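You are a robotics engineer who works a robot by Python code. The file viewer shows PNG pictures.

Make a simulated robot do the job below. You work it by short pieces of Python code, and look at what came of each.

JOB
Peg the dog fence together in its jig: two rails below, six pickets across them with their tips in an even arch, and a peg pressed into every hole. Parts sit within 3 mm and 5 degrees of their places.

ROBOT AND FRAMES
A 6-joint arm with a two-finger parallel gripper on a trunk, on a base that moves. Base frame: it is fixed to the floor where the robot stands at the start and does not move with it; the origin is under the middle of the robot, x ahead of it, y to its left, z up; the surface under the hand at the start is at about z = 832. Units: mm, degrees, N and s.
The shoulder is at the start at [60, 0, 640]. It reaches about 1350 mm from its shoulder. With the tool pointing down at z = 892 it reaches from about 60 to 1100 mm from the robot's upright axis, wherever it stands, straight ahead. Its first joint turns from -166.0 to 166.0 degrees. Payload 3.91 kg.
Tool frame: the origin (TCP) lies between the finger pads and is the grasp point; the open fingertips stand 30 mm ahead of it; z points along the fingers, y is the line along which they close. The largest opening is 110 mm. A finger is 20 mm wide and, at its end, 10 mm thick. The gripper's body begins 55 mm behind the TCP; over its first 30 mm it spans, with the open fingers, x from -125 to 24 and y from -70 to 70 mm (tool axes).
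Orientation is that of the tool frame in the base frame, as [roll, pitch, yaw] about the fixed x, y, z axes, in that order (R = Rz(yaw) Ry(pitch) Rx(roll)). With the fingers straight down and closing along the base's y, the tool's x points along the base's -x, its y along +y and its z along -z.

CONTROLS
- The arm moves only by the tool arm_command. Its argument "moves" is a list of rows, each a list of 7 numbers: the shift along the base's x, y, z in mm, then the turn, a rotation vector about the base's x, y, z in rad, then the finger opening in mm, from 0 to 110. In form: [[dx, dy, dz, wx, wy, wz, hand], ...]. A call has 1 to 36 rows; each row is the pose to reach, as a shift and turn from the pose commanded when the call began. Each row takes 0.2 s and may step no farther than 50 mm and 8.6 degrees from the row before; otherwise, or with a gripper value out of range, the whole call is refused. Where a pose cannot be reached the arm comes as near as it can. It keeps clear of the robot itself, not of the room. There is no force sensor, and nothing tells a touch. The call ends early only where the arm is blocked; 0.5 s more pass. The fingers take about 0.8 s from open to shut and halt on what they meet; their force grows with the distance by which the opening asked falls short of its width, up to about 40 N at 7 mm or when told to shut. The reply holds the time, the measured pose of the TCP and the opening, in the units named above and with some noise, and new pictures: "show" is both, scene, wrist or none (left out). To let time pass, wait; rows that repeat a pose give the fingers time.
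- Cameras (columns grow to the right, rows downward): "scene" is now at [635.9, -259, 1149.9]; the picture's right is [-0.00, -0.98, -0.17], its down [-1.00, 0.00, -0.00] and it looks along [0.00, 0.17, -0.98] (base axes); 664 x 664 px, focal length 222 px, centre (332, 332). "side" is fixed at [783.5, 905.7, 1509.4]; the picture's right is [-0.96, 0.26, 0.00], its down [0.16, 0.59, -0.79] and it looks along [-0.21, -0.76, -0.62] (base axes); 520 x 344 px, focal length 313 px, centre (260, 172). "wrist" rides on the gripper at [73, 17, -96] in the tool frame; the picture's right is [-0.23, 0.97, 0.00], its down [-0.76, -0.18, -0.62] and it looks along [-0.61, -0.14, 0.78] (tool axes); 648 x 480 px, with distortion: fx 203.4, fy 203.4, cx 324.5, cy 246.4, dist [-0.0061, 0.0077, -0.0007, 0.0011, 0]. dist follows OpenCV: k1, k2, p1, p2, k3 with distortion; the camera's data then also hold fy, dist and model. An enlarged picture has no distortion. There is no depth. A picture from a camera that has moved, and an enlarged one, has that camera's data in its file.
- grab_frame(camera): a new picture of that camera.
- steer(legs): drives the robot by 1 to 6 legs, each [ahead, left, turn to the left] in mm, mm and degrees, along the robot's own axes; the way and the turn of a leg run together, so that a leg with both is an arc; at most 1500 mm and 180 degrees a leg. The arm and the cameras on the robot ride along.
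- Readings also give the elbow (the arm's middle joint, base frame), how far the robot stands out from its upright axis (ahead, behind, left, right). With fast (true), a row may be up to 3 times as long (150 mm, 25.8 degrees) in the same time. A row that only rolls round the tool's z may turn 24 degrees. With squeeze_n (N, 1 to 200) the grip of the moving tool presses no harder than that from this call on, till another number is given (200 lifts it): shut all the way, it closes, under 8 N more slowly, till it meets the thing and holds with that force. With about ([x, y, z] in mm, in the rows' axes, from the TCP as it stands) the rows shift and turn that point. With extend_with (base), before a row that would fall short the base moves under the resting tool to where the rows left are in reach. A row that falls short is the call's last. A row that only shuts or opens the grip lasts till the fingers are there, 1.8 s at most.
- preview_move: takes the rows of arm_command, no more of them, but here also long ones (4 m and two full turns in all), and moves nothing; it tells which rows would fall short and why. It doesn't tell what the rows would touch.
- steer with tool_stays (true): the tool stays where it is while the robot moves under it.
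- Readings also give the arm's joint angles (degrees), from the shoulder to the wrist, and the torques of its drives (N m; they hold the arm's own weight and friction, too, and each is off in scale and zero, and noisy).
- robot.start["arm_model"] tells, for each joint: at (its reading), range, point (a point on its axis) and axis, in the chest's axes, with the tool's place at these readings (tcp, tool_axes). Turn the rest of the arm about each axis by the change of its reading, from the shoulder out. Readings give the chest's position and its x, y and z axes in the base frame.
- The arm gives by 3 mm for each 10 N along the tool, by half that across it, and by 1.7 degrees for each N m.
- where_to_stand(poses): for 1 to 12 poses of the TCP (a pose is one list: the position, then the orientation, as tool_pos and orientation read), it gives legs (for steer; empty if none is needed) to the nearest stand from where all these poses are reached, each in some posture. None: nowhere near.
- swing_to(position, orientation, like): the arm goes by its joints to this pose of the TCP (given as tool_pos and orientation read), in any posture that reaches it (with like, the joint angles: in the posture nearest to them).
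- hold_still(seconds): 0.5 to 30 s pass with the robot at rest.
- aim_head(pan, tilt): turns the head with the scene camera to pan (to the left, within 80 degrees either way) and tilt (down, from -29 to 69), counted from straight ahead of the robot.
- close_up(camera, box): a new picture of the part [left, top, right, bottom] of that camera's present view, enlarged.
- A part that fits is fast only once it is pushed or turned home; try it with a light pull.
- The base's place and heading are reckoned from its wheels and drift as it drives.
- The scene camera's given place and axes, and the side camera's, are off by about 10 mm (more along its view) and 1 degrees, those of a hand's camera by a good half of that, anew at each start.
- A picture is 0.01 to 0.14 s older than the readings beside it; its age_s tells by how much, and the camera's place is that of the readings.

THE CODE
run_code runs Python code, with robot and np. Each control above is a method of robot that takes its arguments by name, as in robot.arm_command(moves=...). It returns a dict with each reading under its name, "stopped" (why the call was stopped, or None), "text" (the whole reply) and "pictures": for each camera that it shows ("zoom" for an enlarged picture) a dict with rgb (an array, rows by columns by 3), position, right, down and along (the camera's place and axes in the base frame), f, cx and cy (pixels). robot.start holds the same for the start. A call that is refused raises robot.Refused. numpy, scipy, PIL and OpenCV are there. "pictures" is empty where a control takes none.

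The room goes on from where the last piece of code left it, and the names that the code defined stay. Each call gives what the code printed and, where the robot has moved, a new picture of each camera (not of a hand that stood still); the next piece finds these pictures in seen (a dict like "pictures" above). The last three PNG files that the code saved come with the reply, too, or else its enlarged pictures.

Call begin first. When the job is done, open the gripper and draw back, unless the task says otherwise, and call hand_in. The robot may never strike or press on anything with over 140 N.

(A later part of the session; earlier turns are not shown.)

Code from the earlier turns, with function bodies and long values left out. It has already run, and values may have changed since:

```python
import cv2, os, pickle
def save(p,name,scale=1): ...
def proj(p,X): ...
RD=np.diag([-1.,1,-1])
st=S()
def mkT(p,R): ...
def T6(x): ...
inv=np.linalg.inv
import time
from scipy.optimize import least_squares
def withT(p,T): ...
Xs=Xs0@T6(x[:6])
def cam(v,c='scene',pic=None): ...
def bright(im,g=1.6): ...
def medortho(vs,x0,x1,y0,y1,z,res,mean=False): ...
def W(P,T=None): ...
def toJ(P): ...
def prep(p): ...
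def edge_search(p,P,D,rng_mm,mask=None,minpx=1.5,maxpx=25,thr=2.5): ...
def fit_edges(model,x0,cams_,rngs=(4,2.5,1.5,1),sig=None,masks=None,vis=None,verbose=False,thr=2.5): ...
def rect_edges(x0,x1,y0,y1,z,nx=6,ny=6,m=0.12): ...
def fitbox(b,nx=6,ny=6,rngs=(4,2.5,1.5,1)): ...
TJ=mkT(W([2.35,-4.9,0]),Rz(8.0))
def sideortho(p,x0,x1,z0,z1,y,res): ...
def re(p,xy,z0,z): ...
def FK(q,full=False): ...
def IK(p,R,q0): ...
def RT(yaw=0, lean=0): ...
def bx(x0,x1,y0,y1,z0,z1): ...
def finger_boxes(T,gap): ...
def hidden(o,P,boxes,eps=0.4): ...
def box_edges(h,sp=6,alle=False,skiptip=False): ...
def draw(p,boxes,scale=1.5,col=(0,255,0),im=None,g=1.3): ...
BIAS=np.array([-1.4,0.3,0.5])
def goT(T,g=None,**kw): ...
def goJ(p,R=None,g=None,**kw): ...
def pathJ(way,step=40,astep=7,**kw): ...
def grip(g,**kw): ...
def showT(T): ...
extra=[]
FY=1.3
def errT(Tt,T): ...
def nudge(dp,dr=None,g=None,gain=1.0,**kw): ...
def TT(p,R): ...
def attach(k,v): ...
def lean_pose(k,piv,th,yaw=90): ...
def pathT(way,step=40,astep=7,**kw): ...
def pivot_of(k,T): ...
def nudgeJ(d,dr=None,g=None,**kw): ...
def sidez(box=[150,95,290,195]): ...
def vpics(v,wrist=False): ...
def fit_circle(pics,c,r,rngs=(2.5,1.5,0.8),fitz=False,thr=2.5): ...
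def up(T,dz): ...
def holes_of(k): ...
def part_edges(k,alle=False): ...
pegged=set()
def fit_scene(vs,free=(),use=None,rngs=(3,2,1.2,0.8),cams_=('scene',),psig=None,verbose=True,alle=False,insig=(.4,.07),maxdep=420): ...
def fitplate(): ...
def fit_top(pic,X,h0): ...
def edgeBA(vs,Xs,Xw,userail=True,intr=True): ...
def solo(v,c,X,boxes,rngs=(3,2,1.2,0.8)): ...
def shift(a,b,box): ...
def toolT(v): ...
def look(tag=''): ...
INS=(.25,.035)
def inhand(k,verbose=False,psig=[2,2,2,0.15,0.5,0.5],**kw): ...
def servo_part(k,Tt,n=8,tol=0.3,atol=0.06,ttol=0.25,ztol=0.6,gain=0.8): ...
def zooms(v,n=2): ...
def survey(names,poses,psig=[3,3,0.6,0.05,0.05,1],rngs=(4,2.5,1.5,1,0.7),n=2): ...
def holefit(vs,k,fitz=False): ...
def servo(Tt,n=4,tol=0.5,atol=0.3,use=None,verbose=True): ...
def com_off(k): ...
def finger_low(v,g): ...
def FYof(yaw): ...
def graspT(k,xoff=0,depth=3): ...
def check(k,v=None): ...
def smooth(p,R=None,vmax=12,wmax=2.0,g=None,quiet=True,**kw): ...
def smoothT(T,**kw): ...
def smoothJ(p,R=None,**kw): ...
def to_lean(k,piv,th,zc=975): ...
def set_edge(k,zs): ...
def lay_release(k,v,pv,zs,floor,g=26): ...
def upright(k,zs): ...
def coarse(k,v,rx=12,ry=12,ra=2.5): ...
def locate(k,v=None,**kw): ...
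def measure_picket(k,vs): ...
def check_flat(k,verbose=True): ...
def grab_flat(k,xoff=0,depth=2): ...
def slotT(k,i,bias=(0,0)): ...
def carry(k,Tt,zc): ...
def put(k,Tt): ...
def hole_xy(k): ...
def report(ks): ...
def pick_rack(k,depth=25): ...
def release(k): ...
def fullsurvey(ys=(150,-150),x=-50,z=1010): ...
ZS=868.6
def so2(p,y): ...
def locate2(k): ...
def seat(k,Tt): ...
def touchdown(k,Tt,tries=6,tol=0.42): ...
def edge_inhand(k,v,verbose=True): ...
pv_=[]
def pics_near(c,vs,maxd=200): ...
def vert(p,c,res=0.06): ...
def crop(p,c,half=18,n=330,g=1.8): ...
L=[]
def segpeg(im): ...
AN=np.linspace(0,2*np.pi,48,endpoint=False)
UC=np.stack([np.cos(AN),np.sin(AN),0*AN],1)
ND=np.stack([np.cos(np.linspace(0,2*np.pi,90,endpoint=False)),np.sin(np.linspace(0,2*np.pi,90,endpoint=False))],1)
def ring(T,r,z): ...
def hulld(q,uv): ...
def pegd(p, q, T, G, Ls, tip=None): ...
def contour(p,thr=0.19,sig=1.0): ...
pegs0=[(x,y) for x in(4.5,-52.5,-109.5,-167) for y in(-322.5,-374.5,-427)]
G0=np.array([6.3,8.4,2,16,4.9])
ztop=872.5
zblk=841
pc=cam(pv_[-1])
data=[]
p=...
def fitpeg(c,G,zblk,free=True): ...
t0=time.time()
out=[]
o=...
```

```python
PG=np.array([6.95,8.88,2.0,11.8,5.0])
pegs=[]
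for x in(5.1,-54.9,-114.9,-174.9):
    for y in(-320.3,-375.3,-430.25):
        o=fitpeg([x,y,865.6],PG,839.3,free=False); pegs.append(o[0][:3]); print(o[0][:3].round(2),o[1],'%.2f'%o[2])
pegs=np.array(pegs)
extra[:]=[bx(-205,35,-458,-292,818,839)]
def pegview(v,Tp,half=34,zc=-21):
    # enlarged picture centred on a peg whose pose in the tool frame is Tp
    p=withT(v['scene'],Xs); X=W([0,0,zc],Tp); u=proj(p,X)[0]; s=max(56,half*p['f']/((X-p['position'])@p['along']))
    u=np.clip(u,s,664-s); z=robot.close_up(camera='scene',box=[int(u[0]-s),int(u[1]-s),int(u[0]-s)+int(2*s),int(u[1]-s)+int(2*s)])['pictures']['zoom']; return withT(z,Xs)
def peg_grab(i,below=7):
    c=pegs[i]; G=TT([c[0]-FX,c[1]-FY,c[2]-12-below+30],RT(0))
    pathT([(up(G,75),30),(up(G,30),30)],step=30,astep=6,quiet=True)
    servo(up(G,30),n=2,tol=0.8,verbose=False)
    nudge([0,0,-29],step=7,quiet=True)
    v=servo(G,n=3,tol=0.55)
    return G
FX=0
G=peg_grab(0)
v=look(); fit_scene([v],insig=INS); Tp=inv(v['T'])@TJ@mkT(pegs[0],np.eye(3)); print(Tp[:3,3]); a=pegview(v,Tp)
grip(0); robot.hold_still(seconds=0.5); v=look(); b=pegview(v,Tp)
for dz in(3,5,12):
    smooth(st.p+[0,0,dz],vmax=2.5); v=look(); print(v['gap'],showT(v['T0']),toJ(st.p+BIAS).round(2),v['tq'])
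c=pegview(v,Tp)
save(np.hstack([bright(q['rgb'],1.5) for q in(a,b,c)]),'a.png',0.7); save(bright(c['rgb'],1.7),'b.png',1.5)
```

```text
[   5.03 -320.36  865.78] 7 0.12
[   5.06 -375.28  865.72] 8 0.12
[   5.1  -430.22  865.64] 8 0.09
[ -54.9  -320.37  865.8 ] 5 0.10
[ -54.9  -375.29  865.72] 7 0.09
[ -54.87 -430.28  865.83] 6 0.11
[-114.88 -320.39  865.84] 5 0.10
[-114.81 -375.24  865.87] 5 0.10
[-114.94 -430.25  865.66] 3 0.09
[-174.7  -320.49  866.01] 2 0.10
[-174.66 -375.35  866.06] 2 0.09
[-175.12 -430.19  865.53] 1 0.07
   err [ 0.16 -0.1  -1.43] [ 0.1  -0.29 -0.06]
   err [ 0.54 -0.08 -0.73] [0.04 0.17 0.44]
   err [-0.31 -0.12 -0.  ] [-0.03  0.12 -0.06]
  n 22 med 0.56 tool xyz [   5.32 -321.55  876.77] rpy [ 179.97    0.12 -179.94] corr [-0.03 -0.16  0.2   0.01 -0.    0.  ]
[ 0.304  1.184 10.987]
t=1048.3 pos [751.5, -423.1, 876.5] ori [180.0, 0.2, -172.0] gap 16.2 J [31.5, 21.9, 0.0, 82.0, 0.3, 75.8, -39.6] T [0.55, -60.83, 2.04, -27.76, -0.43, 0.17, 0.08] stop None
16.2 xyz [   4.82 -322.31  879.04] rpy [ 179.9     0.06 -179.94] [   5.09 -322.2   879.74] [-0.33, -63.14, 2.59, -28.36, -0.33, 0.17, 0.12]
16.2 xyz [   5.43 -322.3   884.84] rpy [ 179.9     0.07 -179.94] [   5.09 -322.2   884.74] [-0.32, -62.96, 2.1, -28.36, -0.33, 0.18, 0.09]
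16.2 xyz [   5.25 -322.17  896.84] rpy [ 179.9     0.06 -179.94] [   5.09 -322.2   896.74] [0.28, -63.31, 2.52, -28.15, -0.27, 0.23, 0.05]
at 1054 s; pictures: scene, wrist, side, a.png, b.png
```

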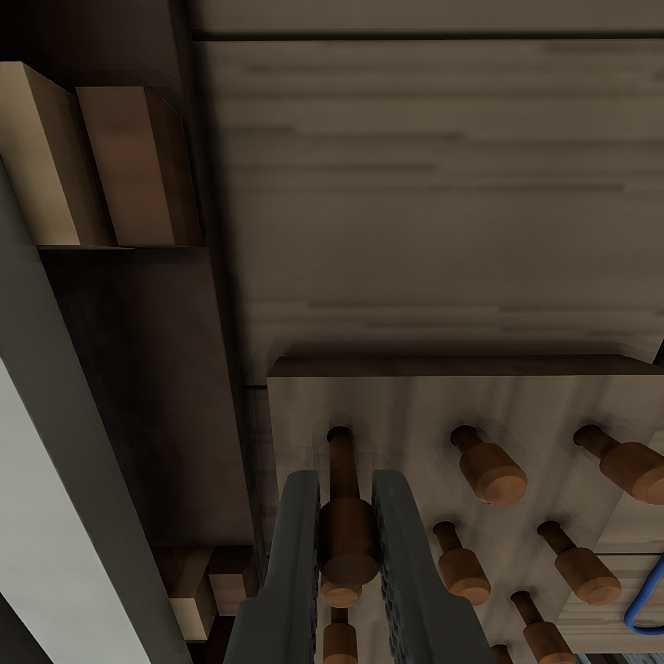

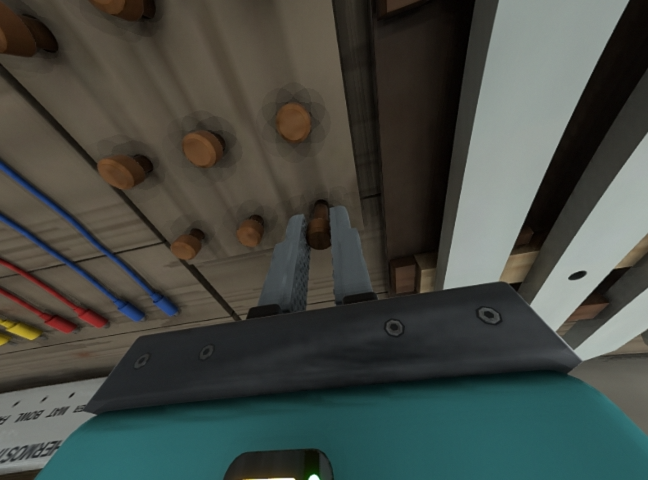

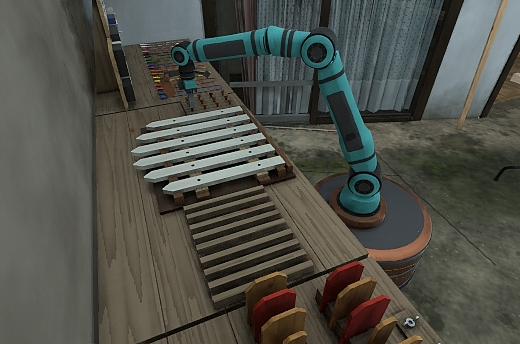

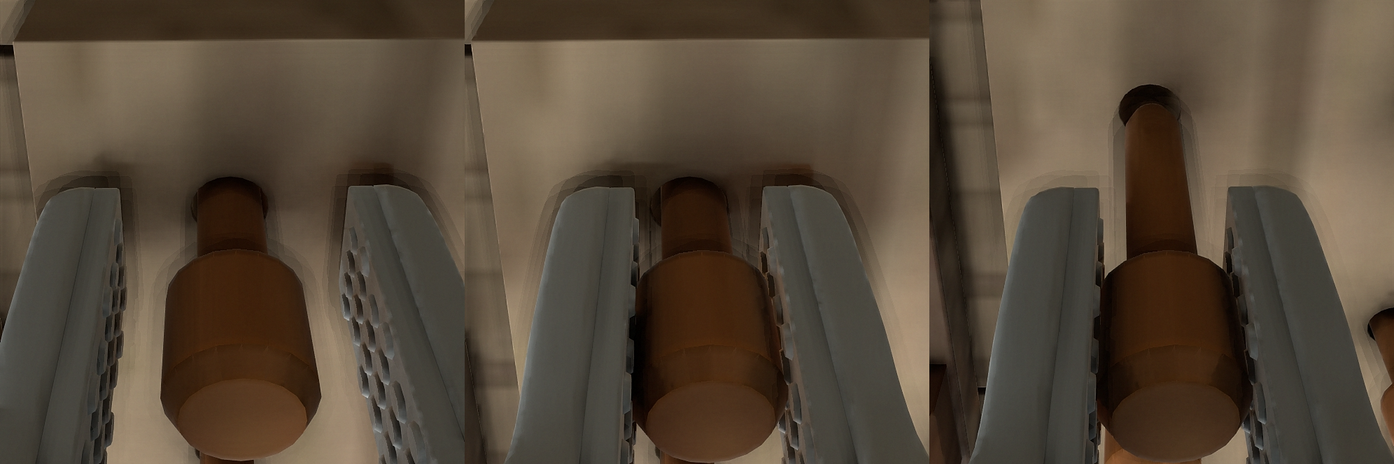

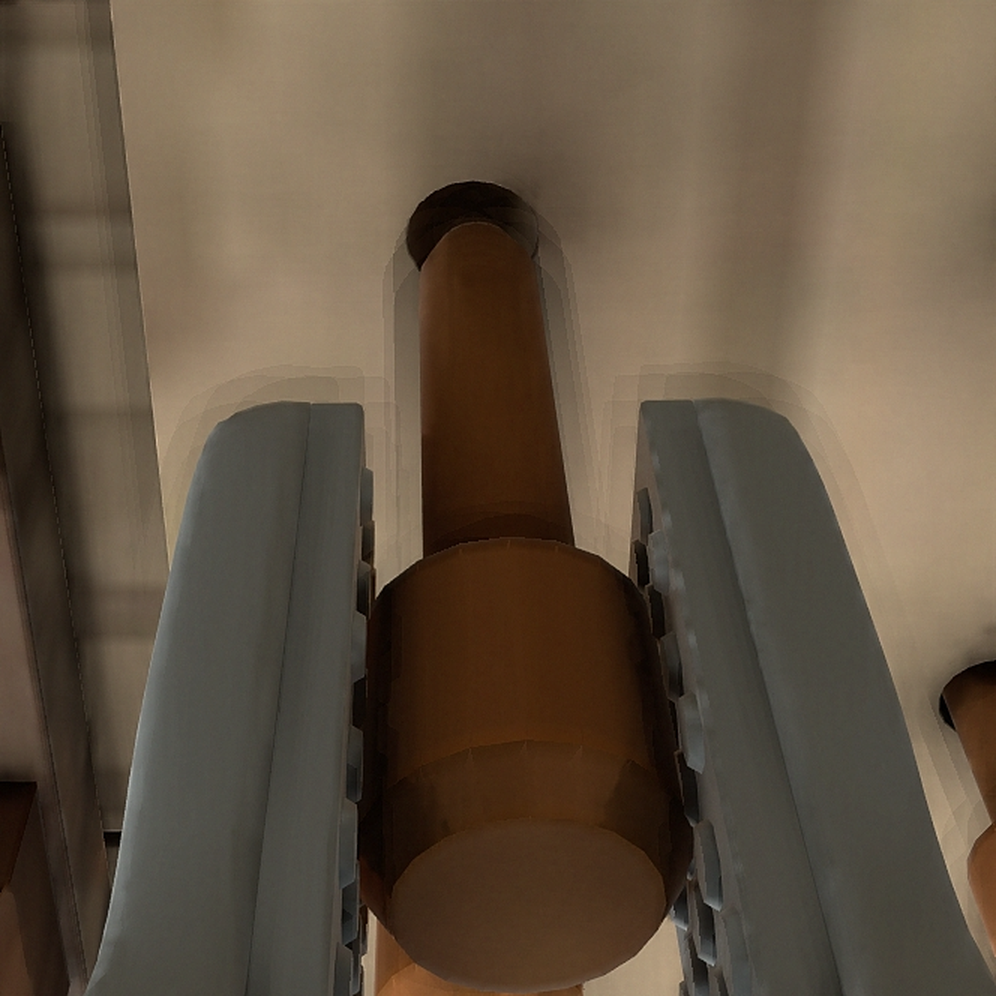

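```python
Tp0=Tp.copy()
smoothJ([5,-322,950],RT(0),vmax=8)
smoothJ([104.5,-211,950],RT(0),vmax=14)
smoothJ([104.5,-211,930],RT(0),vmax=6)
v=look(); fit_scene([v],insig=INS); print(v['gap'])
pz=pegview(v,Tp0,half=30,zc=-22)
def pegfit(pz,T0,free_geo=False,rngs=(2.5,1.2,0.6),verbose=True,tiltsig=1.0,img=None):
    q0=contour(pz,0.17)[::2]; s=pz['f']/((W([0,0,-20],T0)-pz['position'])@pz['along'])
    x=np.r_[0,0,0,0,0,PL,PTIP,PG]; n=len(x) if free_geo else 5; x0=x.copy()
    sig=np.r_[3,3,(0.05 if free_geo else 5),tiltsig,tiltsig,3,2,3,1,.3,1,1,.5][:n]
    def dist(x,q): return pegd(pz,q,T0@T6(np.r_[x[:5],0]),x[8:13],x[5],x[6:8])[0]/s
    for rg in rngs:
        d=dist(x,q0); loc=proj(pz,W([[0,0,1],[0,0,-x[8+3]]],T0@T6(np.r_[x[:5],0])))
        # leave out the head's flanks, which touch the pads
        flank=(q0[:,1]>loc[1,1]-2*s)&(np.abs(q0[:,0]-loc[:,0].mean())>6.5*s)
        q=q0[(np.abs(d)<rg)&~flank]
        so=least_squares(lambda y:np.r_[dist(np.r_[y,x[n:]],q)/0.08,(y-x0[:n])/sig*5],x[:n],loss='soft_l1',max_nfev=15); x=np.r_[so.x,x[n:]]
    T=T0@T6(np.r_[x[:5],0]); m=np.median(np.abs(dist(x,q)))
    if verbose: print('  peg top',T[:3,3].round(2),'tip',W([0,0,-x[5]],T).round(2),'tilt',x[3:5].round(2),len(q),'%.3f'%m, x[5:].round(2) if free_geo else '')
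    if img:
        im=bright(pz['rgb'],1.5)
        for a in q: cv2.circle(im,(int(a[0]),int(a[1])),1,(0,255,0),-1)
        for r,z in((x[8],0),(x[9],-x[10]),(x[9],-x[11]),(x[12],-x[5]+x[7]),(x[6],-x[5])):
            cv2.polylines(im,[proj(pz,ring(T,r,z)).astype(np.int32)],True,(0,128,255),1)
        save(im,img,1.4)
    return T,x,len(q),m
PL=42.; PTIP=np.array([3.,3.])
T,x,_,_=pegfit(pz,Tp0,True,img='a.png',rngs=(3,2,1.2,0.6))
```

```text
n 462 med 0.56 tool xyz [ 104.31 -210.93  930.  ] rpy [ 179.9     0.07 -179.94] corr [ 0.01 -0.16  0.14 -0.   -0.01 -0.  ]
16.2
  peg top [ 0.06  1.07 10.99] tip [ 0.2   1.77 53.78] tilt [0.96 0.06] 325 0.022 [42.8   3.27  2.72  6.95  8.64  2.   11.92  4.73]
at 1062 s; pictures: scene, wrist, side, a.png
```

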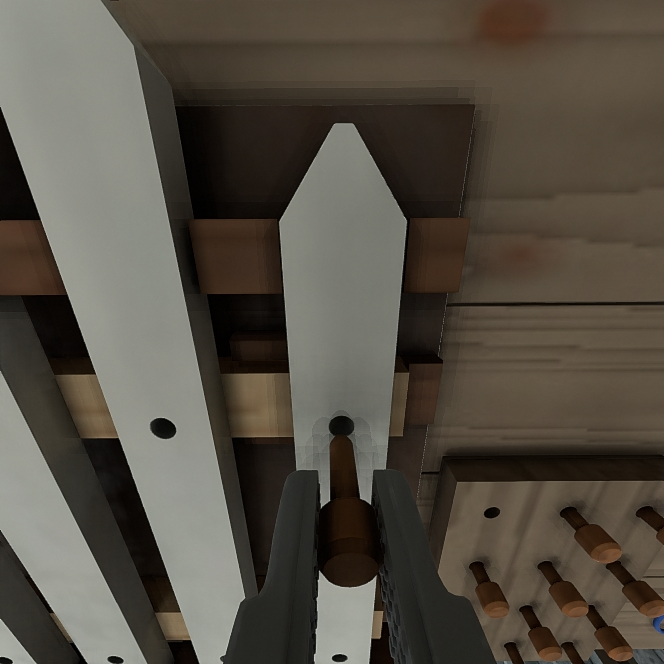

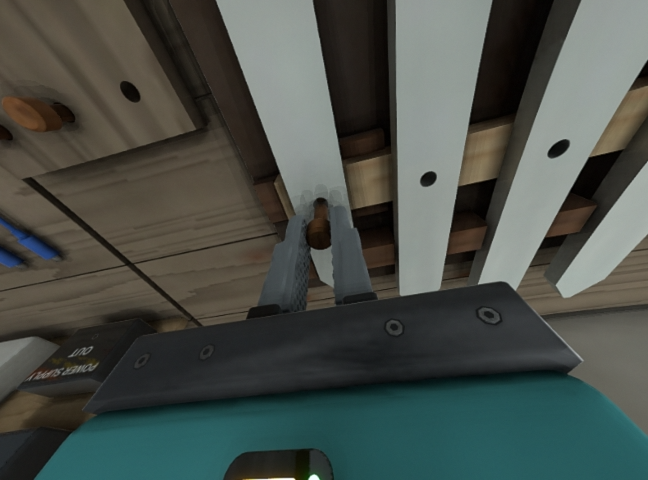

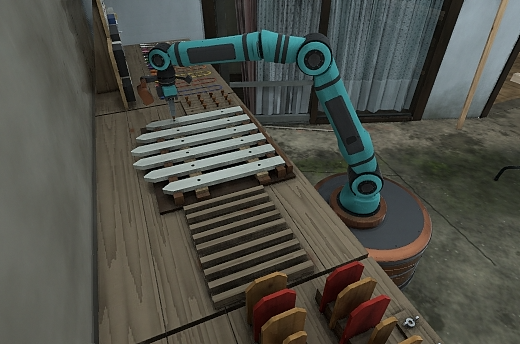

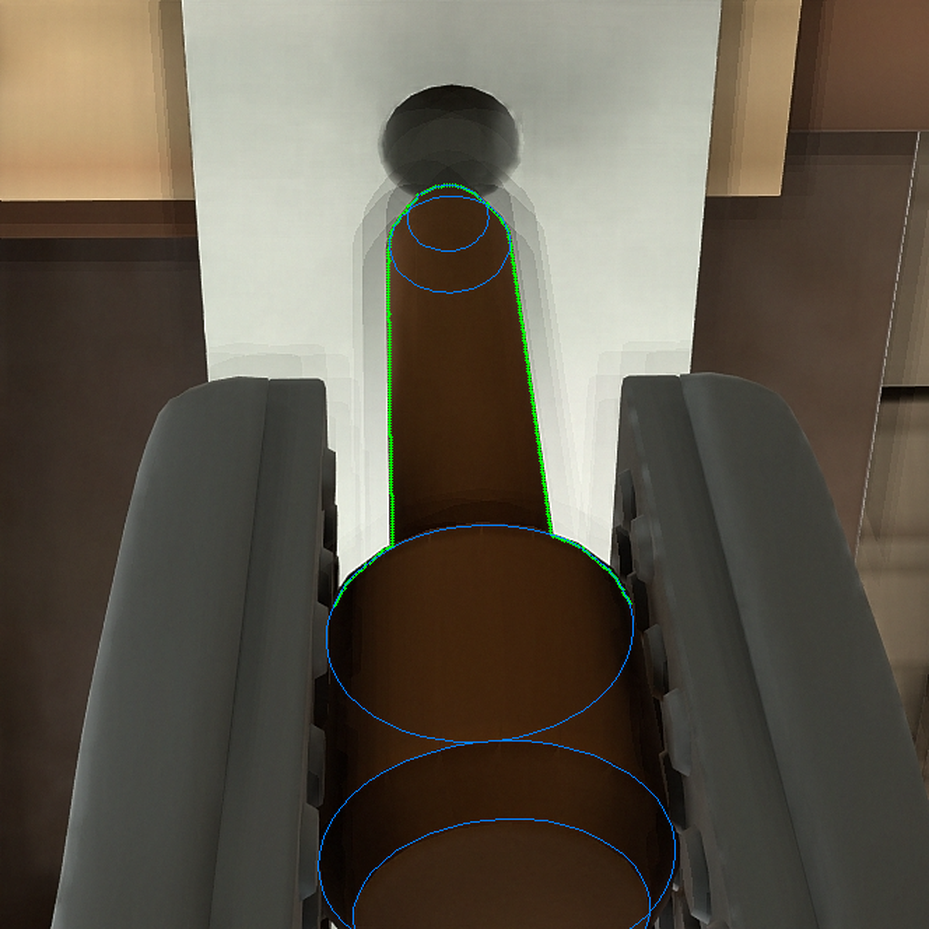

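```python
PL=x[5]; PTIP=x[6:8].copy(); PG=x[8:13].copy(); Tp=T.copy()
def peg_look(k,verbose=False,img=None):
    global Tp
    v=look(); assert v['gap']>12,'lost the peg'
    fit_scene([v],insig=INS,verbose=False)
    pz=pegview(v,Tp,half=36,zc=-17); v['pz']=pz
    return v,pz
def hole_target(k,j):
    h=hole_xy(k)[j]; Rr=hole_xy(('rail2','rail1')[j]); r=Rr[np.abs(Rr[:,1]-h[1]).argmin()]
    return np.r_[0.4*h[:2]+0.6*r[:2],ZS]
def peg_servo(k,j,hz,n=4,tol=0.35):
    tg=hole_target(k,j)
    for i in range(n+1):
        v=look(); assert v['gap']>12; fit_scene([v],insig=INS,verbose=False)
        P=toJ(W([[0,0,-PL+8],[0,0,-PL]],v['T']@Tp)); e=np.r_[tg[:2]-P[0,:2],tg[2]+hz-P[1,2]]
        print('   err',e.round(2))
        if (np.abs(e[:2]).max()<tol+0.05*i and abs(e[2])<1) or i==n: return v,e
        assert np.abs(e[:2]).max()<5
        nudgeJ(e*[0.8,0.8,1],step=2,quiet=True)
k,j='short1',1
v,e=peg_servo(k,j,3)
fr=[pegview(v,Tp,36,-17)['rgb']]
z0=toJ(st.p+BIAS)[2]-v['T'][2,3]
for dz in(7,8,4,3,3):
    smooth(st.p+[0,0,-dz],vmax=2); v=look(); fit_scene([v],insig=INS,verbose=False)
    print('tip depth %.1f'%(ZS-W([0,0,-PL],v['T']@Tp)[2]),'lag %.2f'%(v['T'][2,3]+z0-toJ(st.p+BIAS)[2]),'read z',v['p'][2],showT(v['T']),v['tq'],v['gap'])
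    fr.append(pegview(v,Tp,36,-17)['rgb'])
save(bright(np.vstack([np.hstack(fr[:3]),np.hstack(fr[3:])]),1.3),'a.png',0.7)
```

```text
err [ 0.45 -0.47 -4.64]
   err [ 0.1  -0.48  0.41]
   err [ 0.07 -0.47  0.36]
   err [ 0.21  0.59 -0.97]
   err [-0.68 -0.42 -0.19]
tip depth 4.5 lag -0.72 read z 917.8 xyz [ 105.76 -211.14  917.85] rpy [ 179.9     0.07 -179.93] [0.0, -65.03, 2.05, -28.63, -0.35, 0.14, 0.08] 16.2
tip depth 10.8 lag 1.05 read z 911.5 xyz [ 105.16 -211.38  911.62] rpy [ 179.95    0.16 -179.93] [-0.17, -61.61, 2.75, -25.54, -0.37, 0.45, 0.08] 16.2
tip depth 14.9 lag 0.93 read z 907.9 xyz [ 105.09 -211.36  907.5 ] rpy [ 179.94    0.19 -179.93] [-0.07, -60.73, 2.3, -24.28, -0.4, 0.45, 0.1] 16.2
tip depth 17.5 lag 1.35 read z 904.7 xyz [ 105.03 -211.34  904.92] rpy [ 179.95    0.22 -179.93] [0.2, -59.28, 2.11, -23.67, -0.41, 0.53, 0.06] 16.2
tip depth 18.4 lag 3.38 read z 903.2 xyz [ 105.01 -211.33  903.94] rpy [ 179.98    0.28 -179.93] [-0.1, -54.13, 2.61, -21.02, -0.37, 0.63, 0.05] 16.2
at 1075 s; pictures: scene, wrist, side, a.png
```

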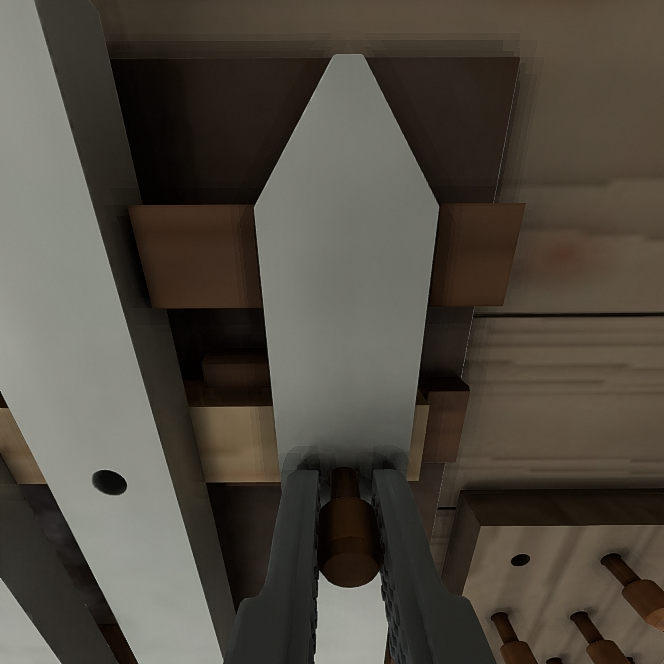

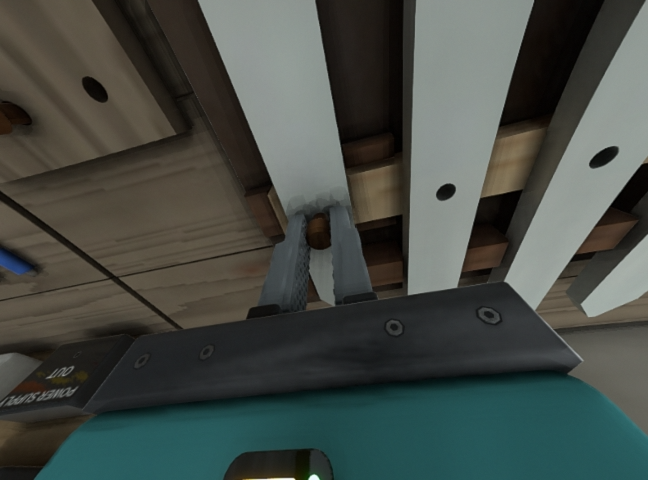

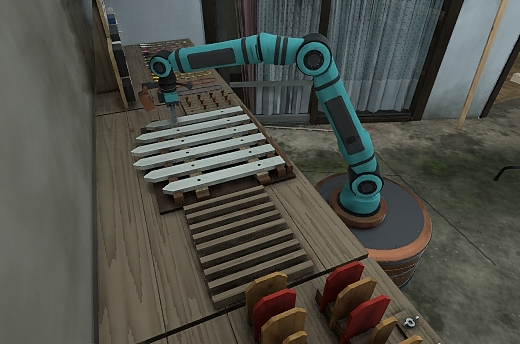

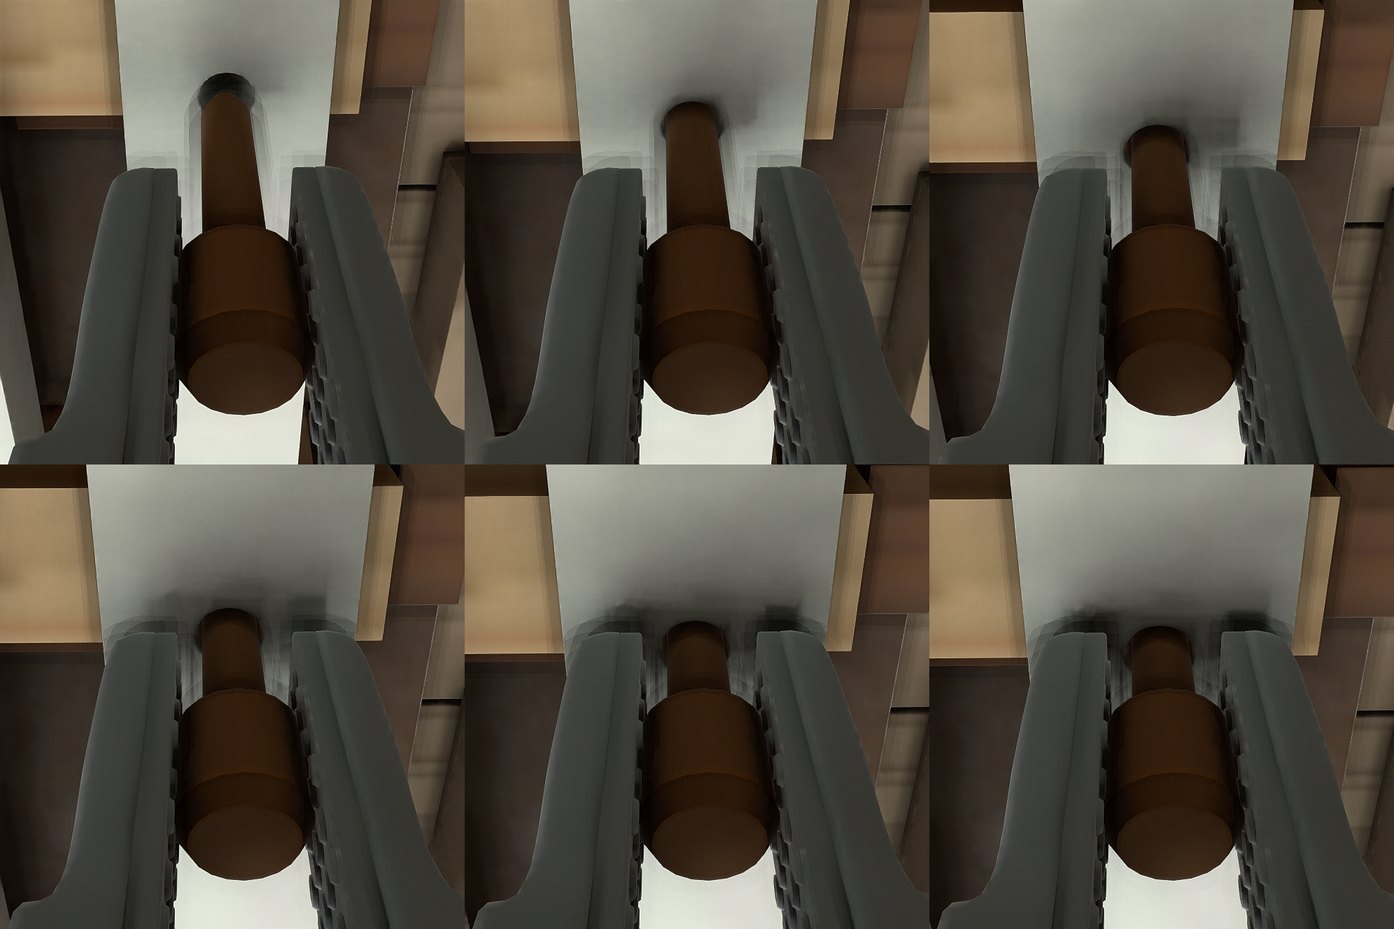

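```python
smooth(st.p+[0,0,2.5],vmax=2); grip(28)
nudge([0,0,30],step=6)
v=look(); fit_scene([v],insig=INS)
def peg_world(v,k,j,ztop,img=None,verbose=True):
    # pose of a peg standing in its hole, from the head camera; returns its top in jig axes
    tg=hole_target(k,j); T0=inv(v['T'])@TJ@mkT([tg[0],tg[1],ztop],np.eye(3)); pz=pegview(v,T0,half=26,zc=-12)
    q0=contour(pz,0.17)[::2]; s=pz['f']/((W([0,0,-8],T0)-pz['position'])@pz['along']); x=np.zeros(3)
    def dist(x,q):
        T=T0@T6(np.r_[x,0,0,0]); return pegd(pz,q,T,PG,max(PG[3],ztop+x[2]-ZS))[0]/s
    best=None
    for dz in np.arange(-16,8,1.):
        d=dist(np.array([0,0,dz]),q0); sc=np.exp(-(d/0.6)**2).sum()
        if best is None or sc>best[0]: best=(sc,dz)
    x[2]=best[1]
    for rg in(1.5,1,0.6):
        q=q0[np.abs(dist(x,q0))<rg]; so=least_squares(lambda y:np.r_[dist(y,q)/0.1,y[:2]/0.5*8],x,loss='soft_l1',max_nfev=15); x=so.x
    top=np.array([tg[0],tg[1],ztop])+x
    if verbose: print('  peg',k,j,'top',top.round(2),'head above picket %.2f'%(top[2]-PG[3]-ZS),len(q),'%.3f'%np.median(np.abs(dist(x,q))))
    im=bright(pz['rgb'],1.3); T=T0@T6(np.r_[x,0,0,0])
    for r,z in((PG[0],0),(PG[1],-PG[3])):
        for a in proj(pz,ring(T,r,z)): cv2.circle(im,(int(a[0]),int(a[1])),1,(0,255,255),-1)
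    if img: save(im,img)
    return top,im
top,_=peg_world(v,k,j,893,'a.png')
```

```text
t=1076.2 pos [836.0, -299.5, 902.5] ori [179.9, 0.2, -172.0] gap 28.4 J [21.2, 23.5, 0.0, 76.8, 0.3, 79.2, -29.3] T [-0.17, -64.99, 2.34, -28.7, -0.43, 0.18, 0.08] stop None
t=1077.6 pos [835.4, -298.8, 931.2] ori [179.9, 0.3, -172.0] gap 28.4 J [21.2, 23.3, 0.0, 74.1, 0.3, 82.2, -29.3] T [-0.46, -64.41, 2.32, -28.73, -0.31, 0.21, 0.05] stop None
  n 534 med 0.53 tool xyz [ 104.82 -211.39  932.41] rpy [ 179.88    0.16 -179.93] corr [ 0.08 -0.24  0.12 -0.   -0.01 -0.01]
  peg short1 1 top [ 106.24 -209.98  894.11] head above picket 13.59 512 0.068
at 1078 s; pictures: scene, wrist, side, a.png
```

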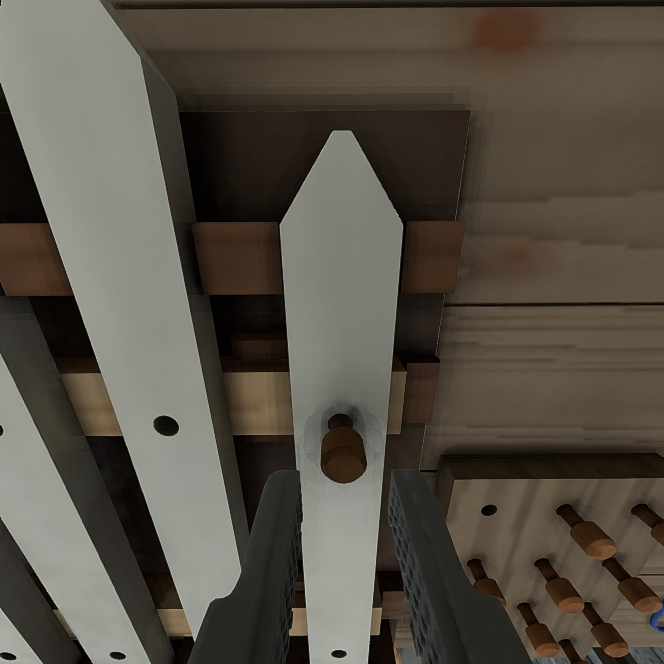

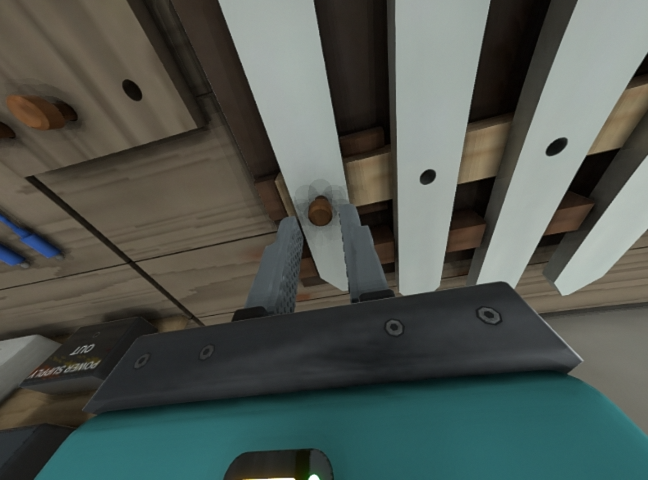

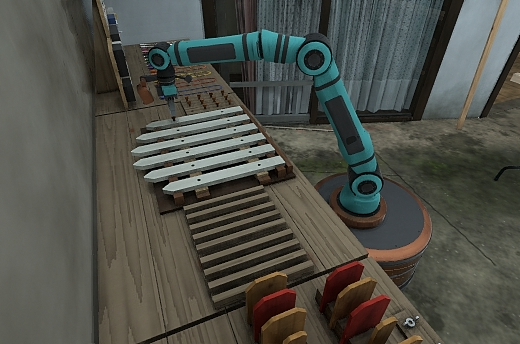

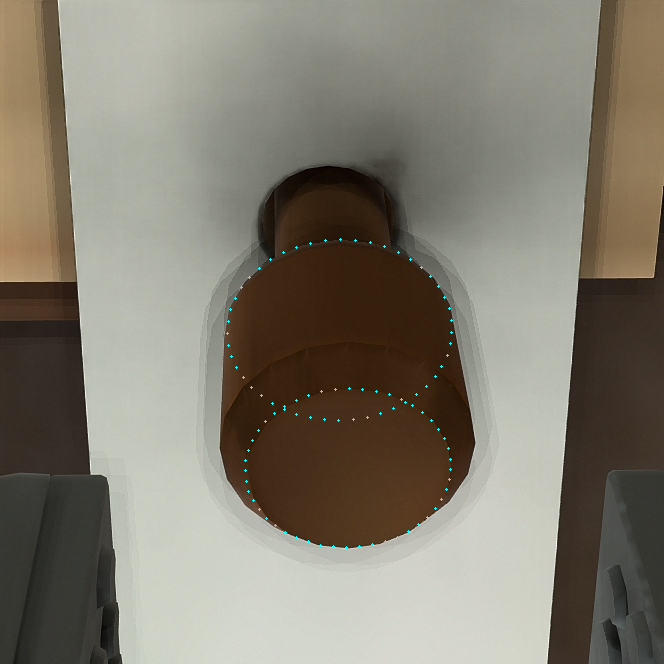

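```python
tg=hole_target(k,j)
grip(0,quiet=True)
G=TT([tg[0],tg[1]-FY,894+30+4],RT(0)); v=servo(G,n=3,tol=0.6)
z0=toJ(st.p+BIAS)[2]-v['T'][2,3]
log=[]
for dz in(4,3,3,3,3,3,3):
    smooth(st.p+[0,0,-dz],vmax=1.5); v=look(); fit_scene([v],insig=INS,verbose=False)
    lag=v['T'][2,3]+z0-toJ(st.p+BIAS)[2]
    print('fingertip over picket %.1f'%(v['T'][2,3]-30-ZS),'lag %.2f'%lag,'(%.0f N)'%(lag/0.3),showT(v['T']),v['tq'],v['gap'])
    if lag>11: break
z=pegview(v,mkT([0,1.3,30],RD),30,-5); save(bright(z['rgb'],1.5),'a.png')
```

```text
err [-0.04  0.5  -4.78] [-0.19  0.11 -0.08]
   err [-0.66  0.56 -0.19] [-0.19  0.1  -0.09]
   err [-0.51 -0.43 -0.53] [-0.19  0.11 -0.08]
   err [-0.3  -0.39  0.12] [-0.19  0.11 -0.08]
fingertip over picket 26.1 lag 0.84 (3 N) xyz [ 104.34 -211.2   924.72] rpy [ 179.73    0.09 -179.91] [1.17, -62.06, 2.55, -27.69, -0.55, -0.05, 0.1] 0.0
fingertip over picket 25.9 lag 3.67 (12 N) xyz [ 103.82 -211.    924.55] rpy [ 179.76    0.21 -179.91] [0.55, -54.87, 2.54, -22.95, -0.5, 0.09, 0.11] 0.0
fingertip over picket 25.0 lag 5.74 (19 N) xyz [ 103.86 -210.63  923.62] rpy [ 179.82    0.23 -179.91] [0.6, -49.2, 2.37, -18.81, -0.5, -0.06, 0.05] 0.0
fingertip over picket 24.0 lag 7.76 (26 N) xyz [ 104.22 -210.94  922.64] rpy [ 179.8     0.15 -179.93] [-0.03, -44.77, 2.44, -16.82, -0.52, -0.35, 0.11] 0.0
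fingertip over picket 19.1 lag 5.83 (19 N) xyz [ 103.96 -211.14  917.71] rpy [ 179.72    0.26 -179.91] [1.6, -49.49, 2.18, -18.98, -0.65, -0.32, 0.03] 0.0
fingertip over picket 16.6 lag 6.35 (21 N) xyz [ 104.08 -210.71  915.23] rpy [ 179.79    0.2  -179.92] [0.65, -48.7, 2.58, -18.97, -0.56, -0.24, 0.06] 0.0
fingertip over picket 13.6 lag 6.35 (21 N) xyz [ 103.83 -210.43  912.23] rpy [ 179.83    0.28 -179.91] [0.63, -50.03, 2.45, -18.4, -0.52, -0.02, 0.09] 0.0
at 1093 s; pictures: scene, wrist, side, a.png
```

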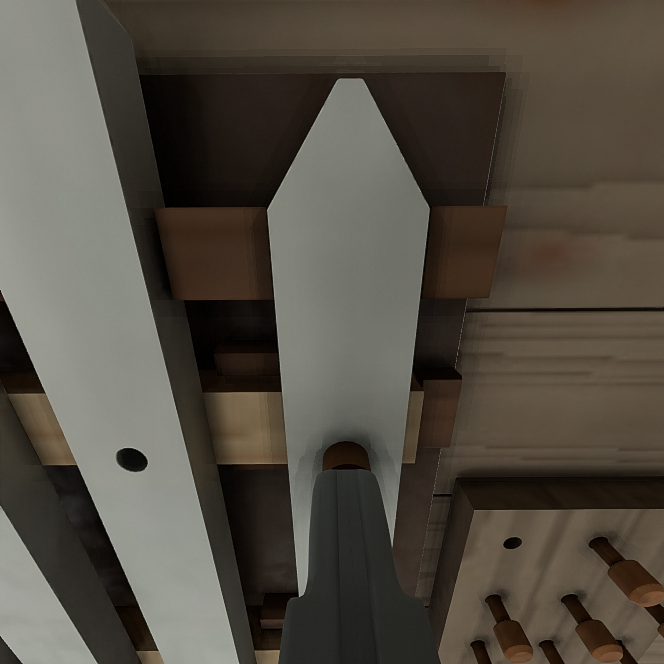

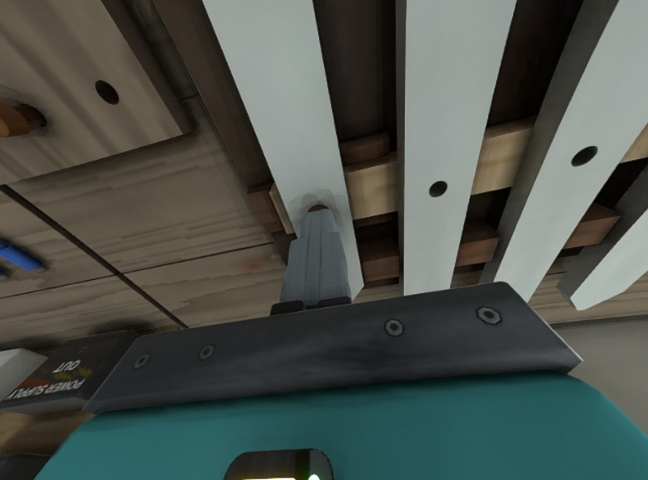

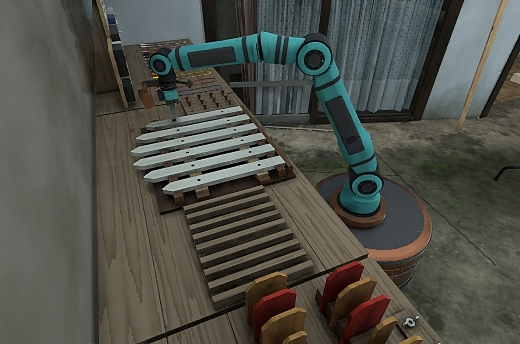

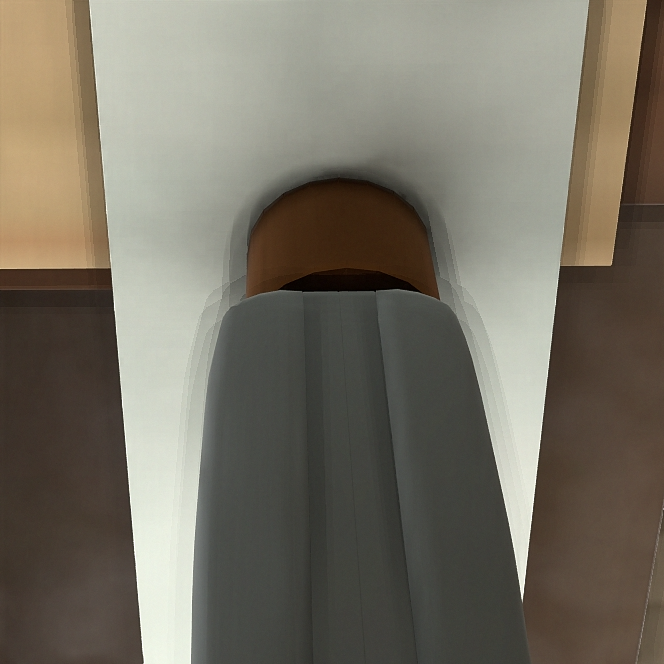

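```python
for dz in(2,2,2,2):
    smooth(st.p+[0,0,-dz],vmax=1.5); v=look(); fit_scene([v],insig=INS,verbose=False)
    lag=v['T'][2,3]+z0-toJ(st.p+BIAS)[2]
    print('fingertip over picket %.1f'%(v['T'][2,3]-30-ZS),'lag %.2f'%lag,'(%.0f N)'%(lag/0.3),showT(v['T']),v['tq'],v['gap'])
    if lag>12: break
smooth(st.p+[0,0,lag+3],vmax=3); nudge([0,0,12],step=6,quiet=True); grip(30,quiet=True)
v=look(); fit_scene([v],insig=INS)
top,_=peg_world(v,k,j,881,'a.png')
pegged.add((k,holes_of(k)[0][j]))
def addpeg(k,j):
    tg=hole_target(k,j); extra.append(bx(tg[0]-9.5,tg[0]+9.5,tg[1]-9.5,tg[1]+9.5,ZS,ZS+13))
addpeg(k,j)
vs=fullsurvey((-150,))
```

```text
fingertip over picket 13.5 lag 8.26 (28 N) xyz [ 103.79 -210.37  912.14] rpy [ 179.88    0.34 -179.91] [0.7, -46.15, 2.17, -16.5, -0.53, 0.26, 0.11] 0.0
fingertip over picket 13.5 lag 10.24 (34 N) xyz [ 103.78 -210.42  912.12] rpy [ 179.8     0.38 -179.91] [2.45, -40.39, 2.5, -13.56, -0.81, -0.07, 0.03] 0.0
fingertip over picket 13.5 lag 12.20 (41 N) xyz [ 103.77 -210.4   912.08] rpy [ 179.83    0.42 -179.91] [2.48, -35.84, 2.42, -10.73, -0.98, 0.06, 0.1] 0.0
  n 461 med 0.48 tool xyz [ 104.22 -211.41  926.89] rpy [ 179.74    0.06 -179.92] corr [ 0.01 -0.09  0.08 -0.   -0.01 -0.01]
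  peg short1 1 top [ 105.38 -209.88  881.6 ] head above picket 1.08 409 0.067
  short1 xyz [  -1.6  -209.78  860.47] rpy [ 0.02 -0.02  0.02] d [-0.17 -0.03 -0.07  0.   -0.   -0.03] sd [0.25 0.11 0.21 0.05 0.05 0.03]
  short2 xyz [ -1.69 210.83 860.5 ] rpy [-0.03  0.02 -0.01] d [ 0.21  0.12 -0.   -0.   -0.   -0.02] sd [0.83 1.38 0.29 0.05 0.05 0.4 ]
  mid1 xyz [  21.42 -126.14  860.74] rpy [-0.02 -0.03 -0.11] d [-0.05 -0.01  0.1   0.   -0.   -0.02] sd [0.12 0.09 0.14 0.05 0.05 0.03]
  mid2 xyz [ 21.41 126.66 860.62] rpy [ 0.   -0.02 -0.06] d [-0.02 -0.02 -0.05  0.   -0.01 -0.07] sd [0.29 0.43 0.25 0.05 0.05 0.11]
  long1 xyz [ 34.71 -41.44 860.5 ] rpy [-0.06  0.01 -0.03] d [-0.01  0.09 -0.12 -0.01  0.01 -0.02] sd [0.12 0.12 0.13 0.05 0.04 0.04]
  long2 xyz [ 34.74  42.33 860.5 ] rpy [-0.03 -0.    0.09] d [-0.02  0.15 -0.12 -0.01 -0.   -0.02] sd [0.13 0.18 0.14 0.05 0.04 0.06]
  rail1 xyz [104.5    0.24 841.81] rpy [ 0.01 -0.   90.  ] d [-0.04 -0.09 -0.02  0.   -0.   -0.  ] sd [0.24 0.16 0.26 0.05 0.05 0.05]
  rail2 xyz [-105.53    0.37  841.96] rpy [ 0.07  0.01 90.03] d [0.03 0.04 0.02 0.   0.   0.01] sd [0.26 0.23 0.28 0.05 0.05 0.06]
  n 2348 med 0.37 tool xyz [ -48.2  -149.89 1010.26] rpy [ 179.75    0.06 -179.93] corr [ 0.11 -0.16  0.1   0.   -0.01  0.  ]
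short1 xyz [  -1.6  -209.78  860.47] rpy [ 0.02 -0.02  0.02]   rail2 off [ 0.22 -0.2 ]  rail1 off [0.29 0.03]
short2 xyz [ -1.69 210.83 860.5 ] rpy [-0.03  0.02 -0.01]   rail2 off [0.33 0.47]  rail1 off [0.23 0.57]
mid1 xyz [  21.42 -126.14  860.74] rpy [-0.02 -0.03 -0.11]   rail2 off [-0.12 -0.26]  rail1 off [-0.09 -0.54]
mid2 xyz [ 21.41 126.66 860.62] rpy [ 0.   -0.02 -0.06]   rail2 off [-0.01  0.42]  rail1 off [-0.08  0.32]
long1 xyz [ 34.71 -41.44 860.5 ] rpy [-0.06  0.01 -0.03]   rail2 off [-0.09  0.27]  rail1 off [-0.09  0.28]
long2 xyz [ 34.74  42.33 860.5 ] rpy [-0.03 -0.    0.09]   rail2 off [-0.02 -0.26]  rail1 off [-0.05  0.19]
at 1102 s; pictures: scene, wrist, side, a.png, s.png
```

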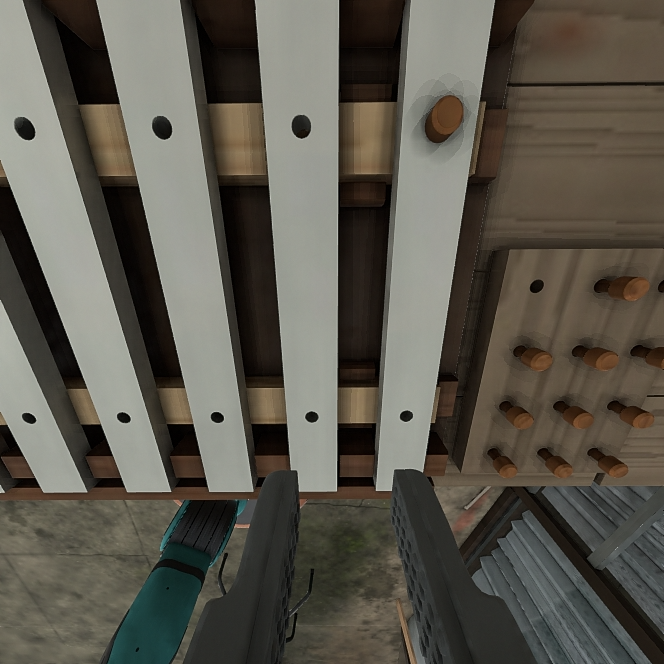

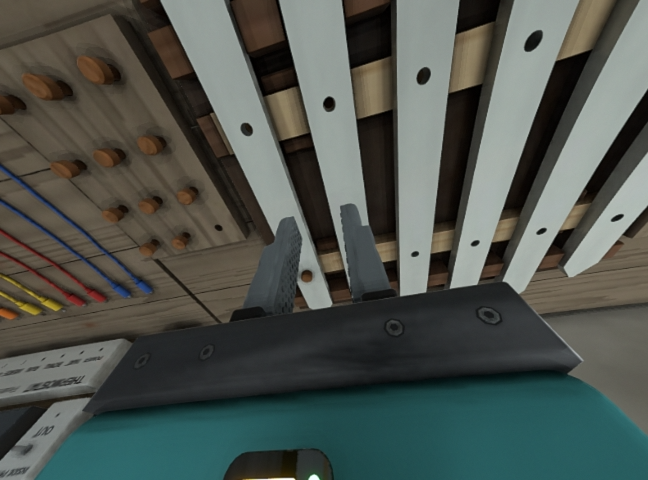

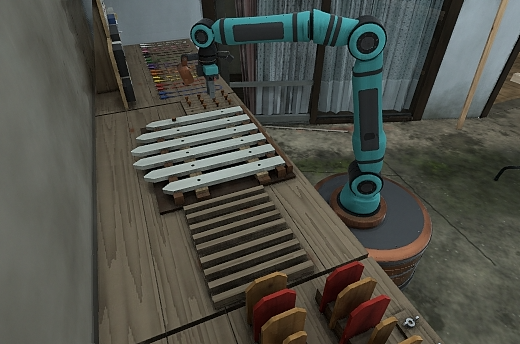

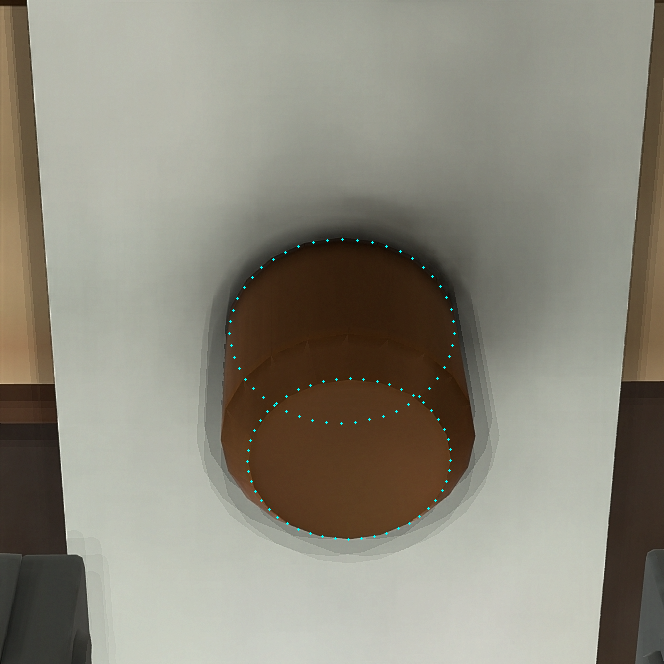

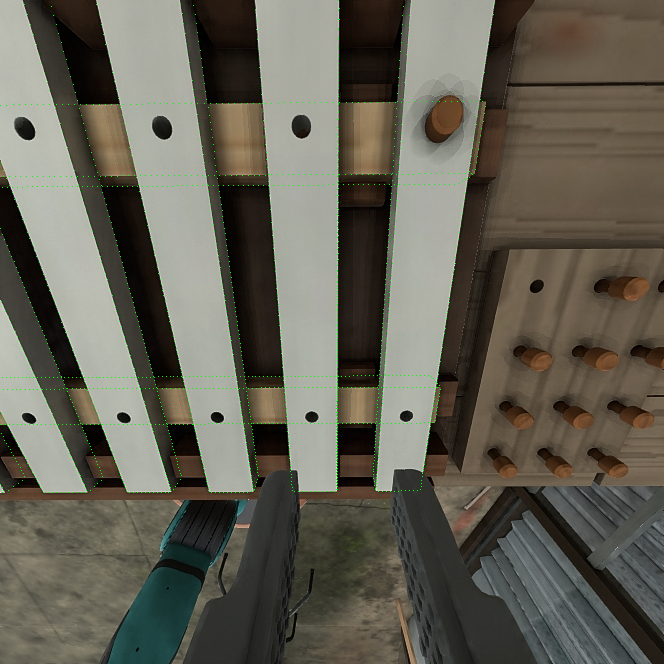

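```python
tg=hole_target(k,j); vv=[]
for p,R in[([104,-210,935],RT(0)),([-60,-210,935],RT(0)),([104,-210,935],RT(90)),([104,-210,935],RT(-90)),([104,-60,925],RT(90))]:
    goJ(p,R,quiet=True); v=look(); fit_scene([v],insig=INS,verbose=False)
    T0=inv(v['T'])@TJ@mkT([tg[0],tg[1],881],np.eye(3)); z=pegview(v,T0,half=22,zc=-6); vv.append(withT(z,v['T']@Xs))
def multi_peg(pics,c):
    Q=[contour(p,0.17)[::3] for p in pics]; S_=[p['f']/((W(c)-p['position'])@p['along']) for p in pics]; x=np.r_[c,7,8.8,2,11.9]
    def d(x,p,q): return pegd(p,q,TJ@mkT(x[:3],np.eye(3)),np.r_[x[3:7],4],x[6])[1]
    for rg in(2,1,0.5):
        U=[q[np.abs(d(x,p,q))/s<rg] for p,q,s in zip(pics,Q,S_)]
        x=least_squares(lambda x:np.r_[np.concatenate([d(x,p,q)/s for p,q,s in zip(pics,U,S_) if len(q)])/0.1,(x[5]-2)*20],x,loss='soft_l1',max_nfev=20).x
    print('top',x[:3].round(2),'r1,R,c,H',x[3:].round(2),'head bottom over picket %.2f'%(x[2]-x[6]-ZS),[len(u) for u in U]); return x
multi_peg(vv,[tg[0],tg[1],881])
save(bright(np.hstack([q['rgb'] for q in(vv[2],vv[4])]),1.3),'a.png')
```

```text
top [ 104.51 -209.95  880.55] r1,R,c,H [ 7.05  8.8   1.84 11.79] head bottom over picket 0.16 [255, 0, 252, 253, 236]
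at 1122 s; pictures: scene, wrist, side, a.png
```

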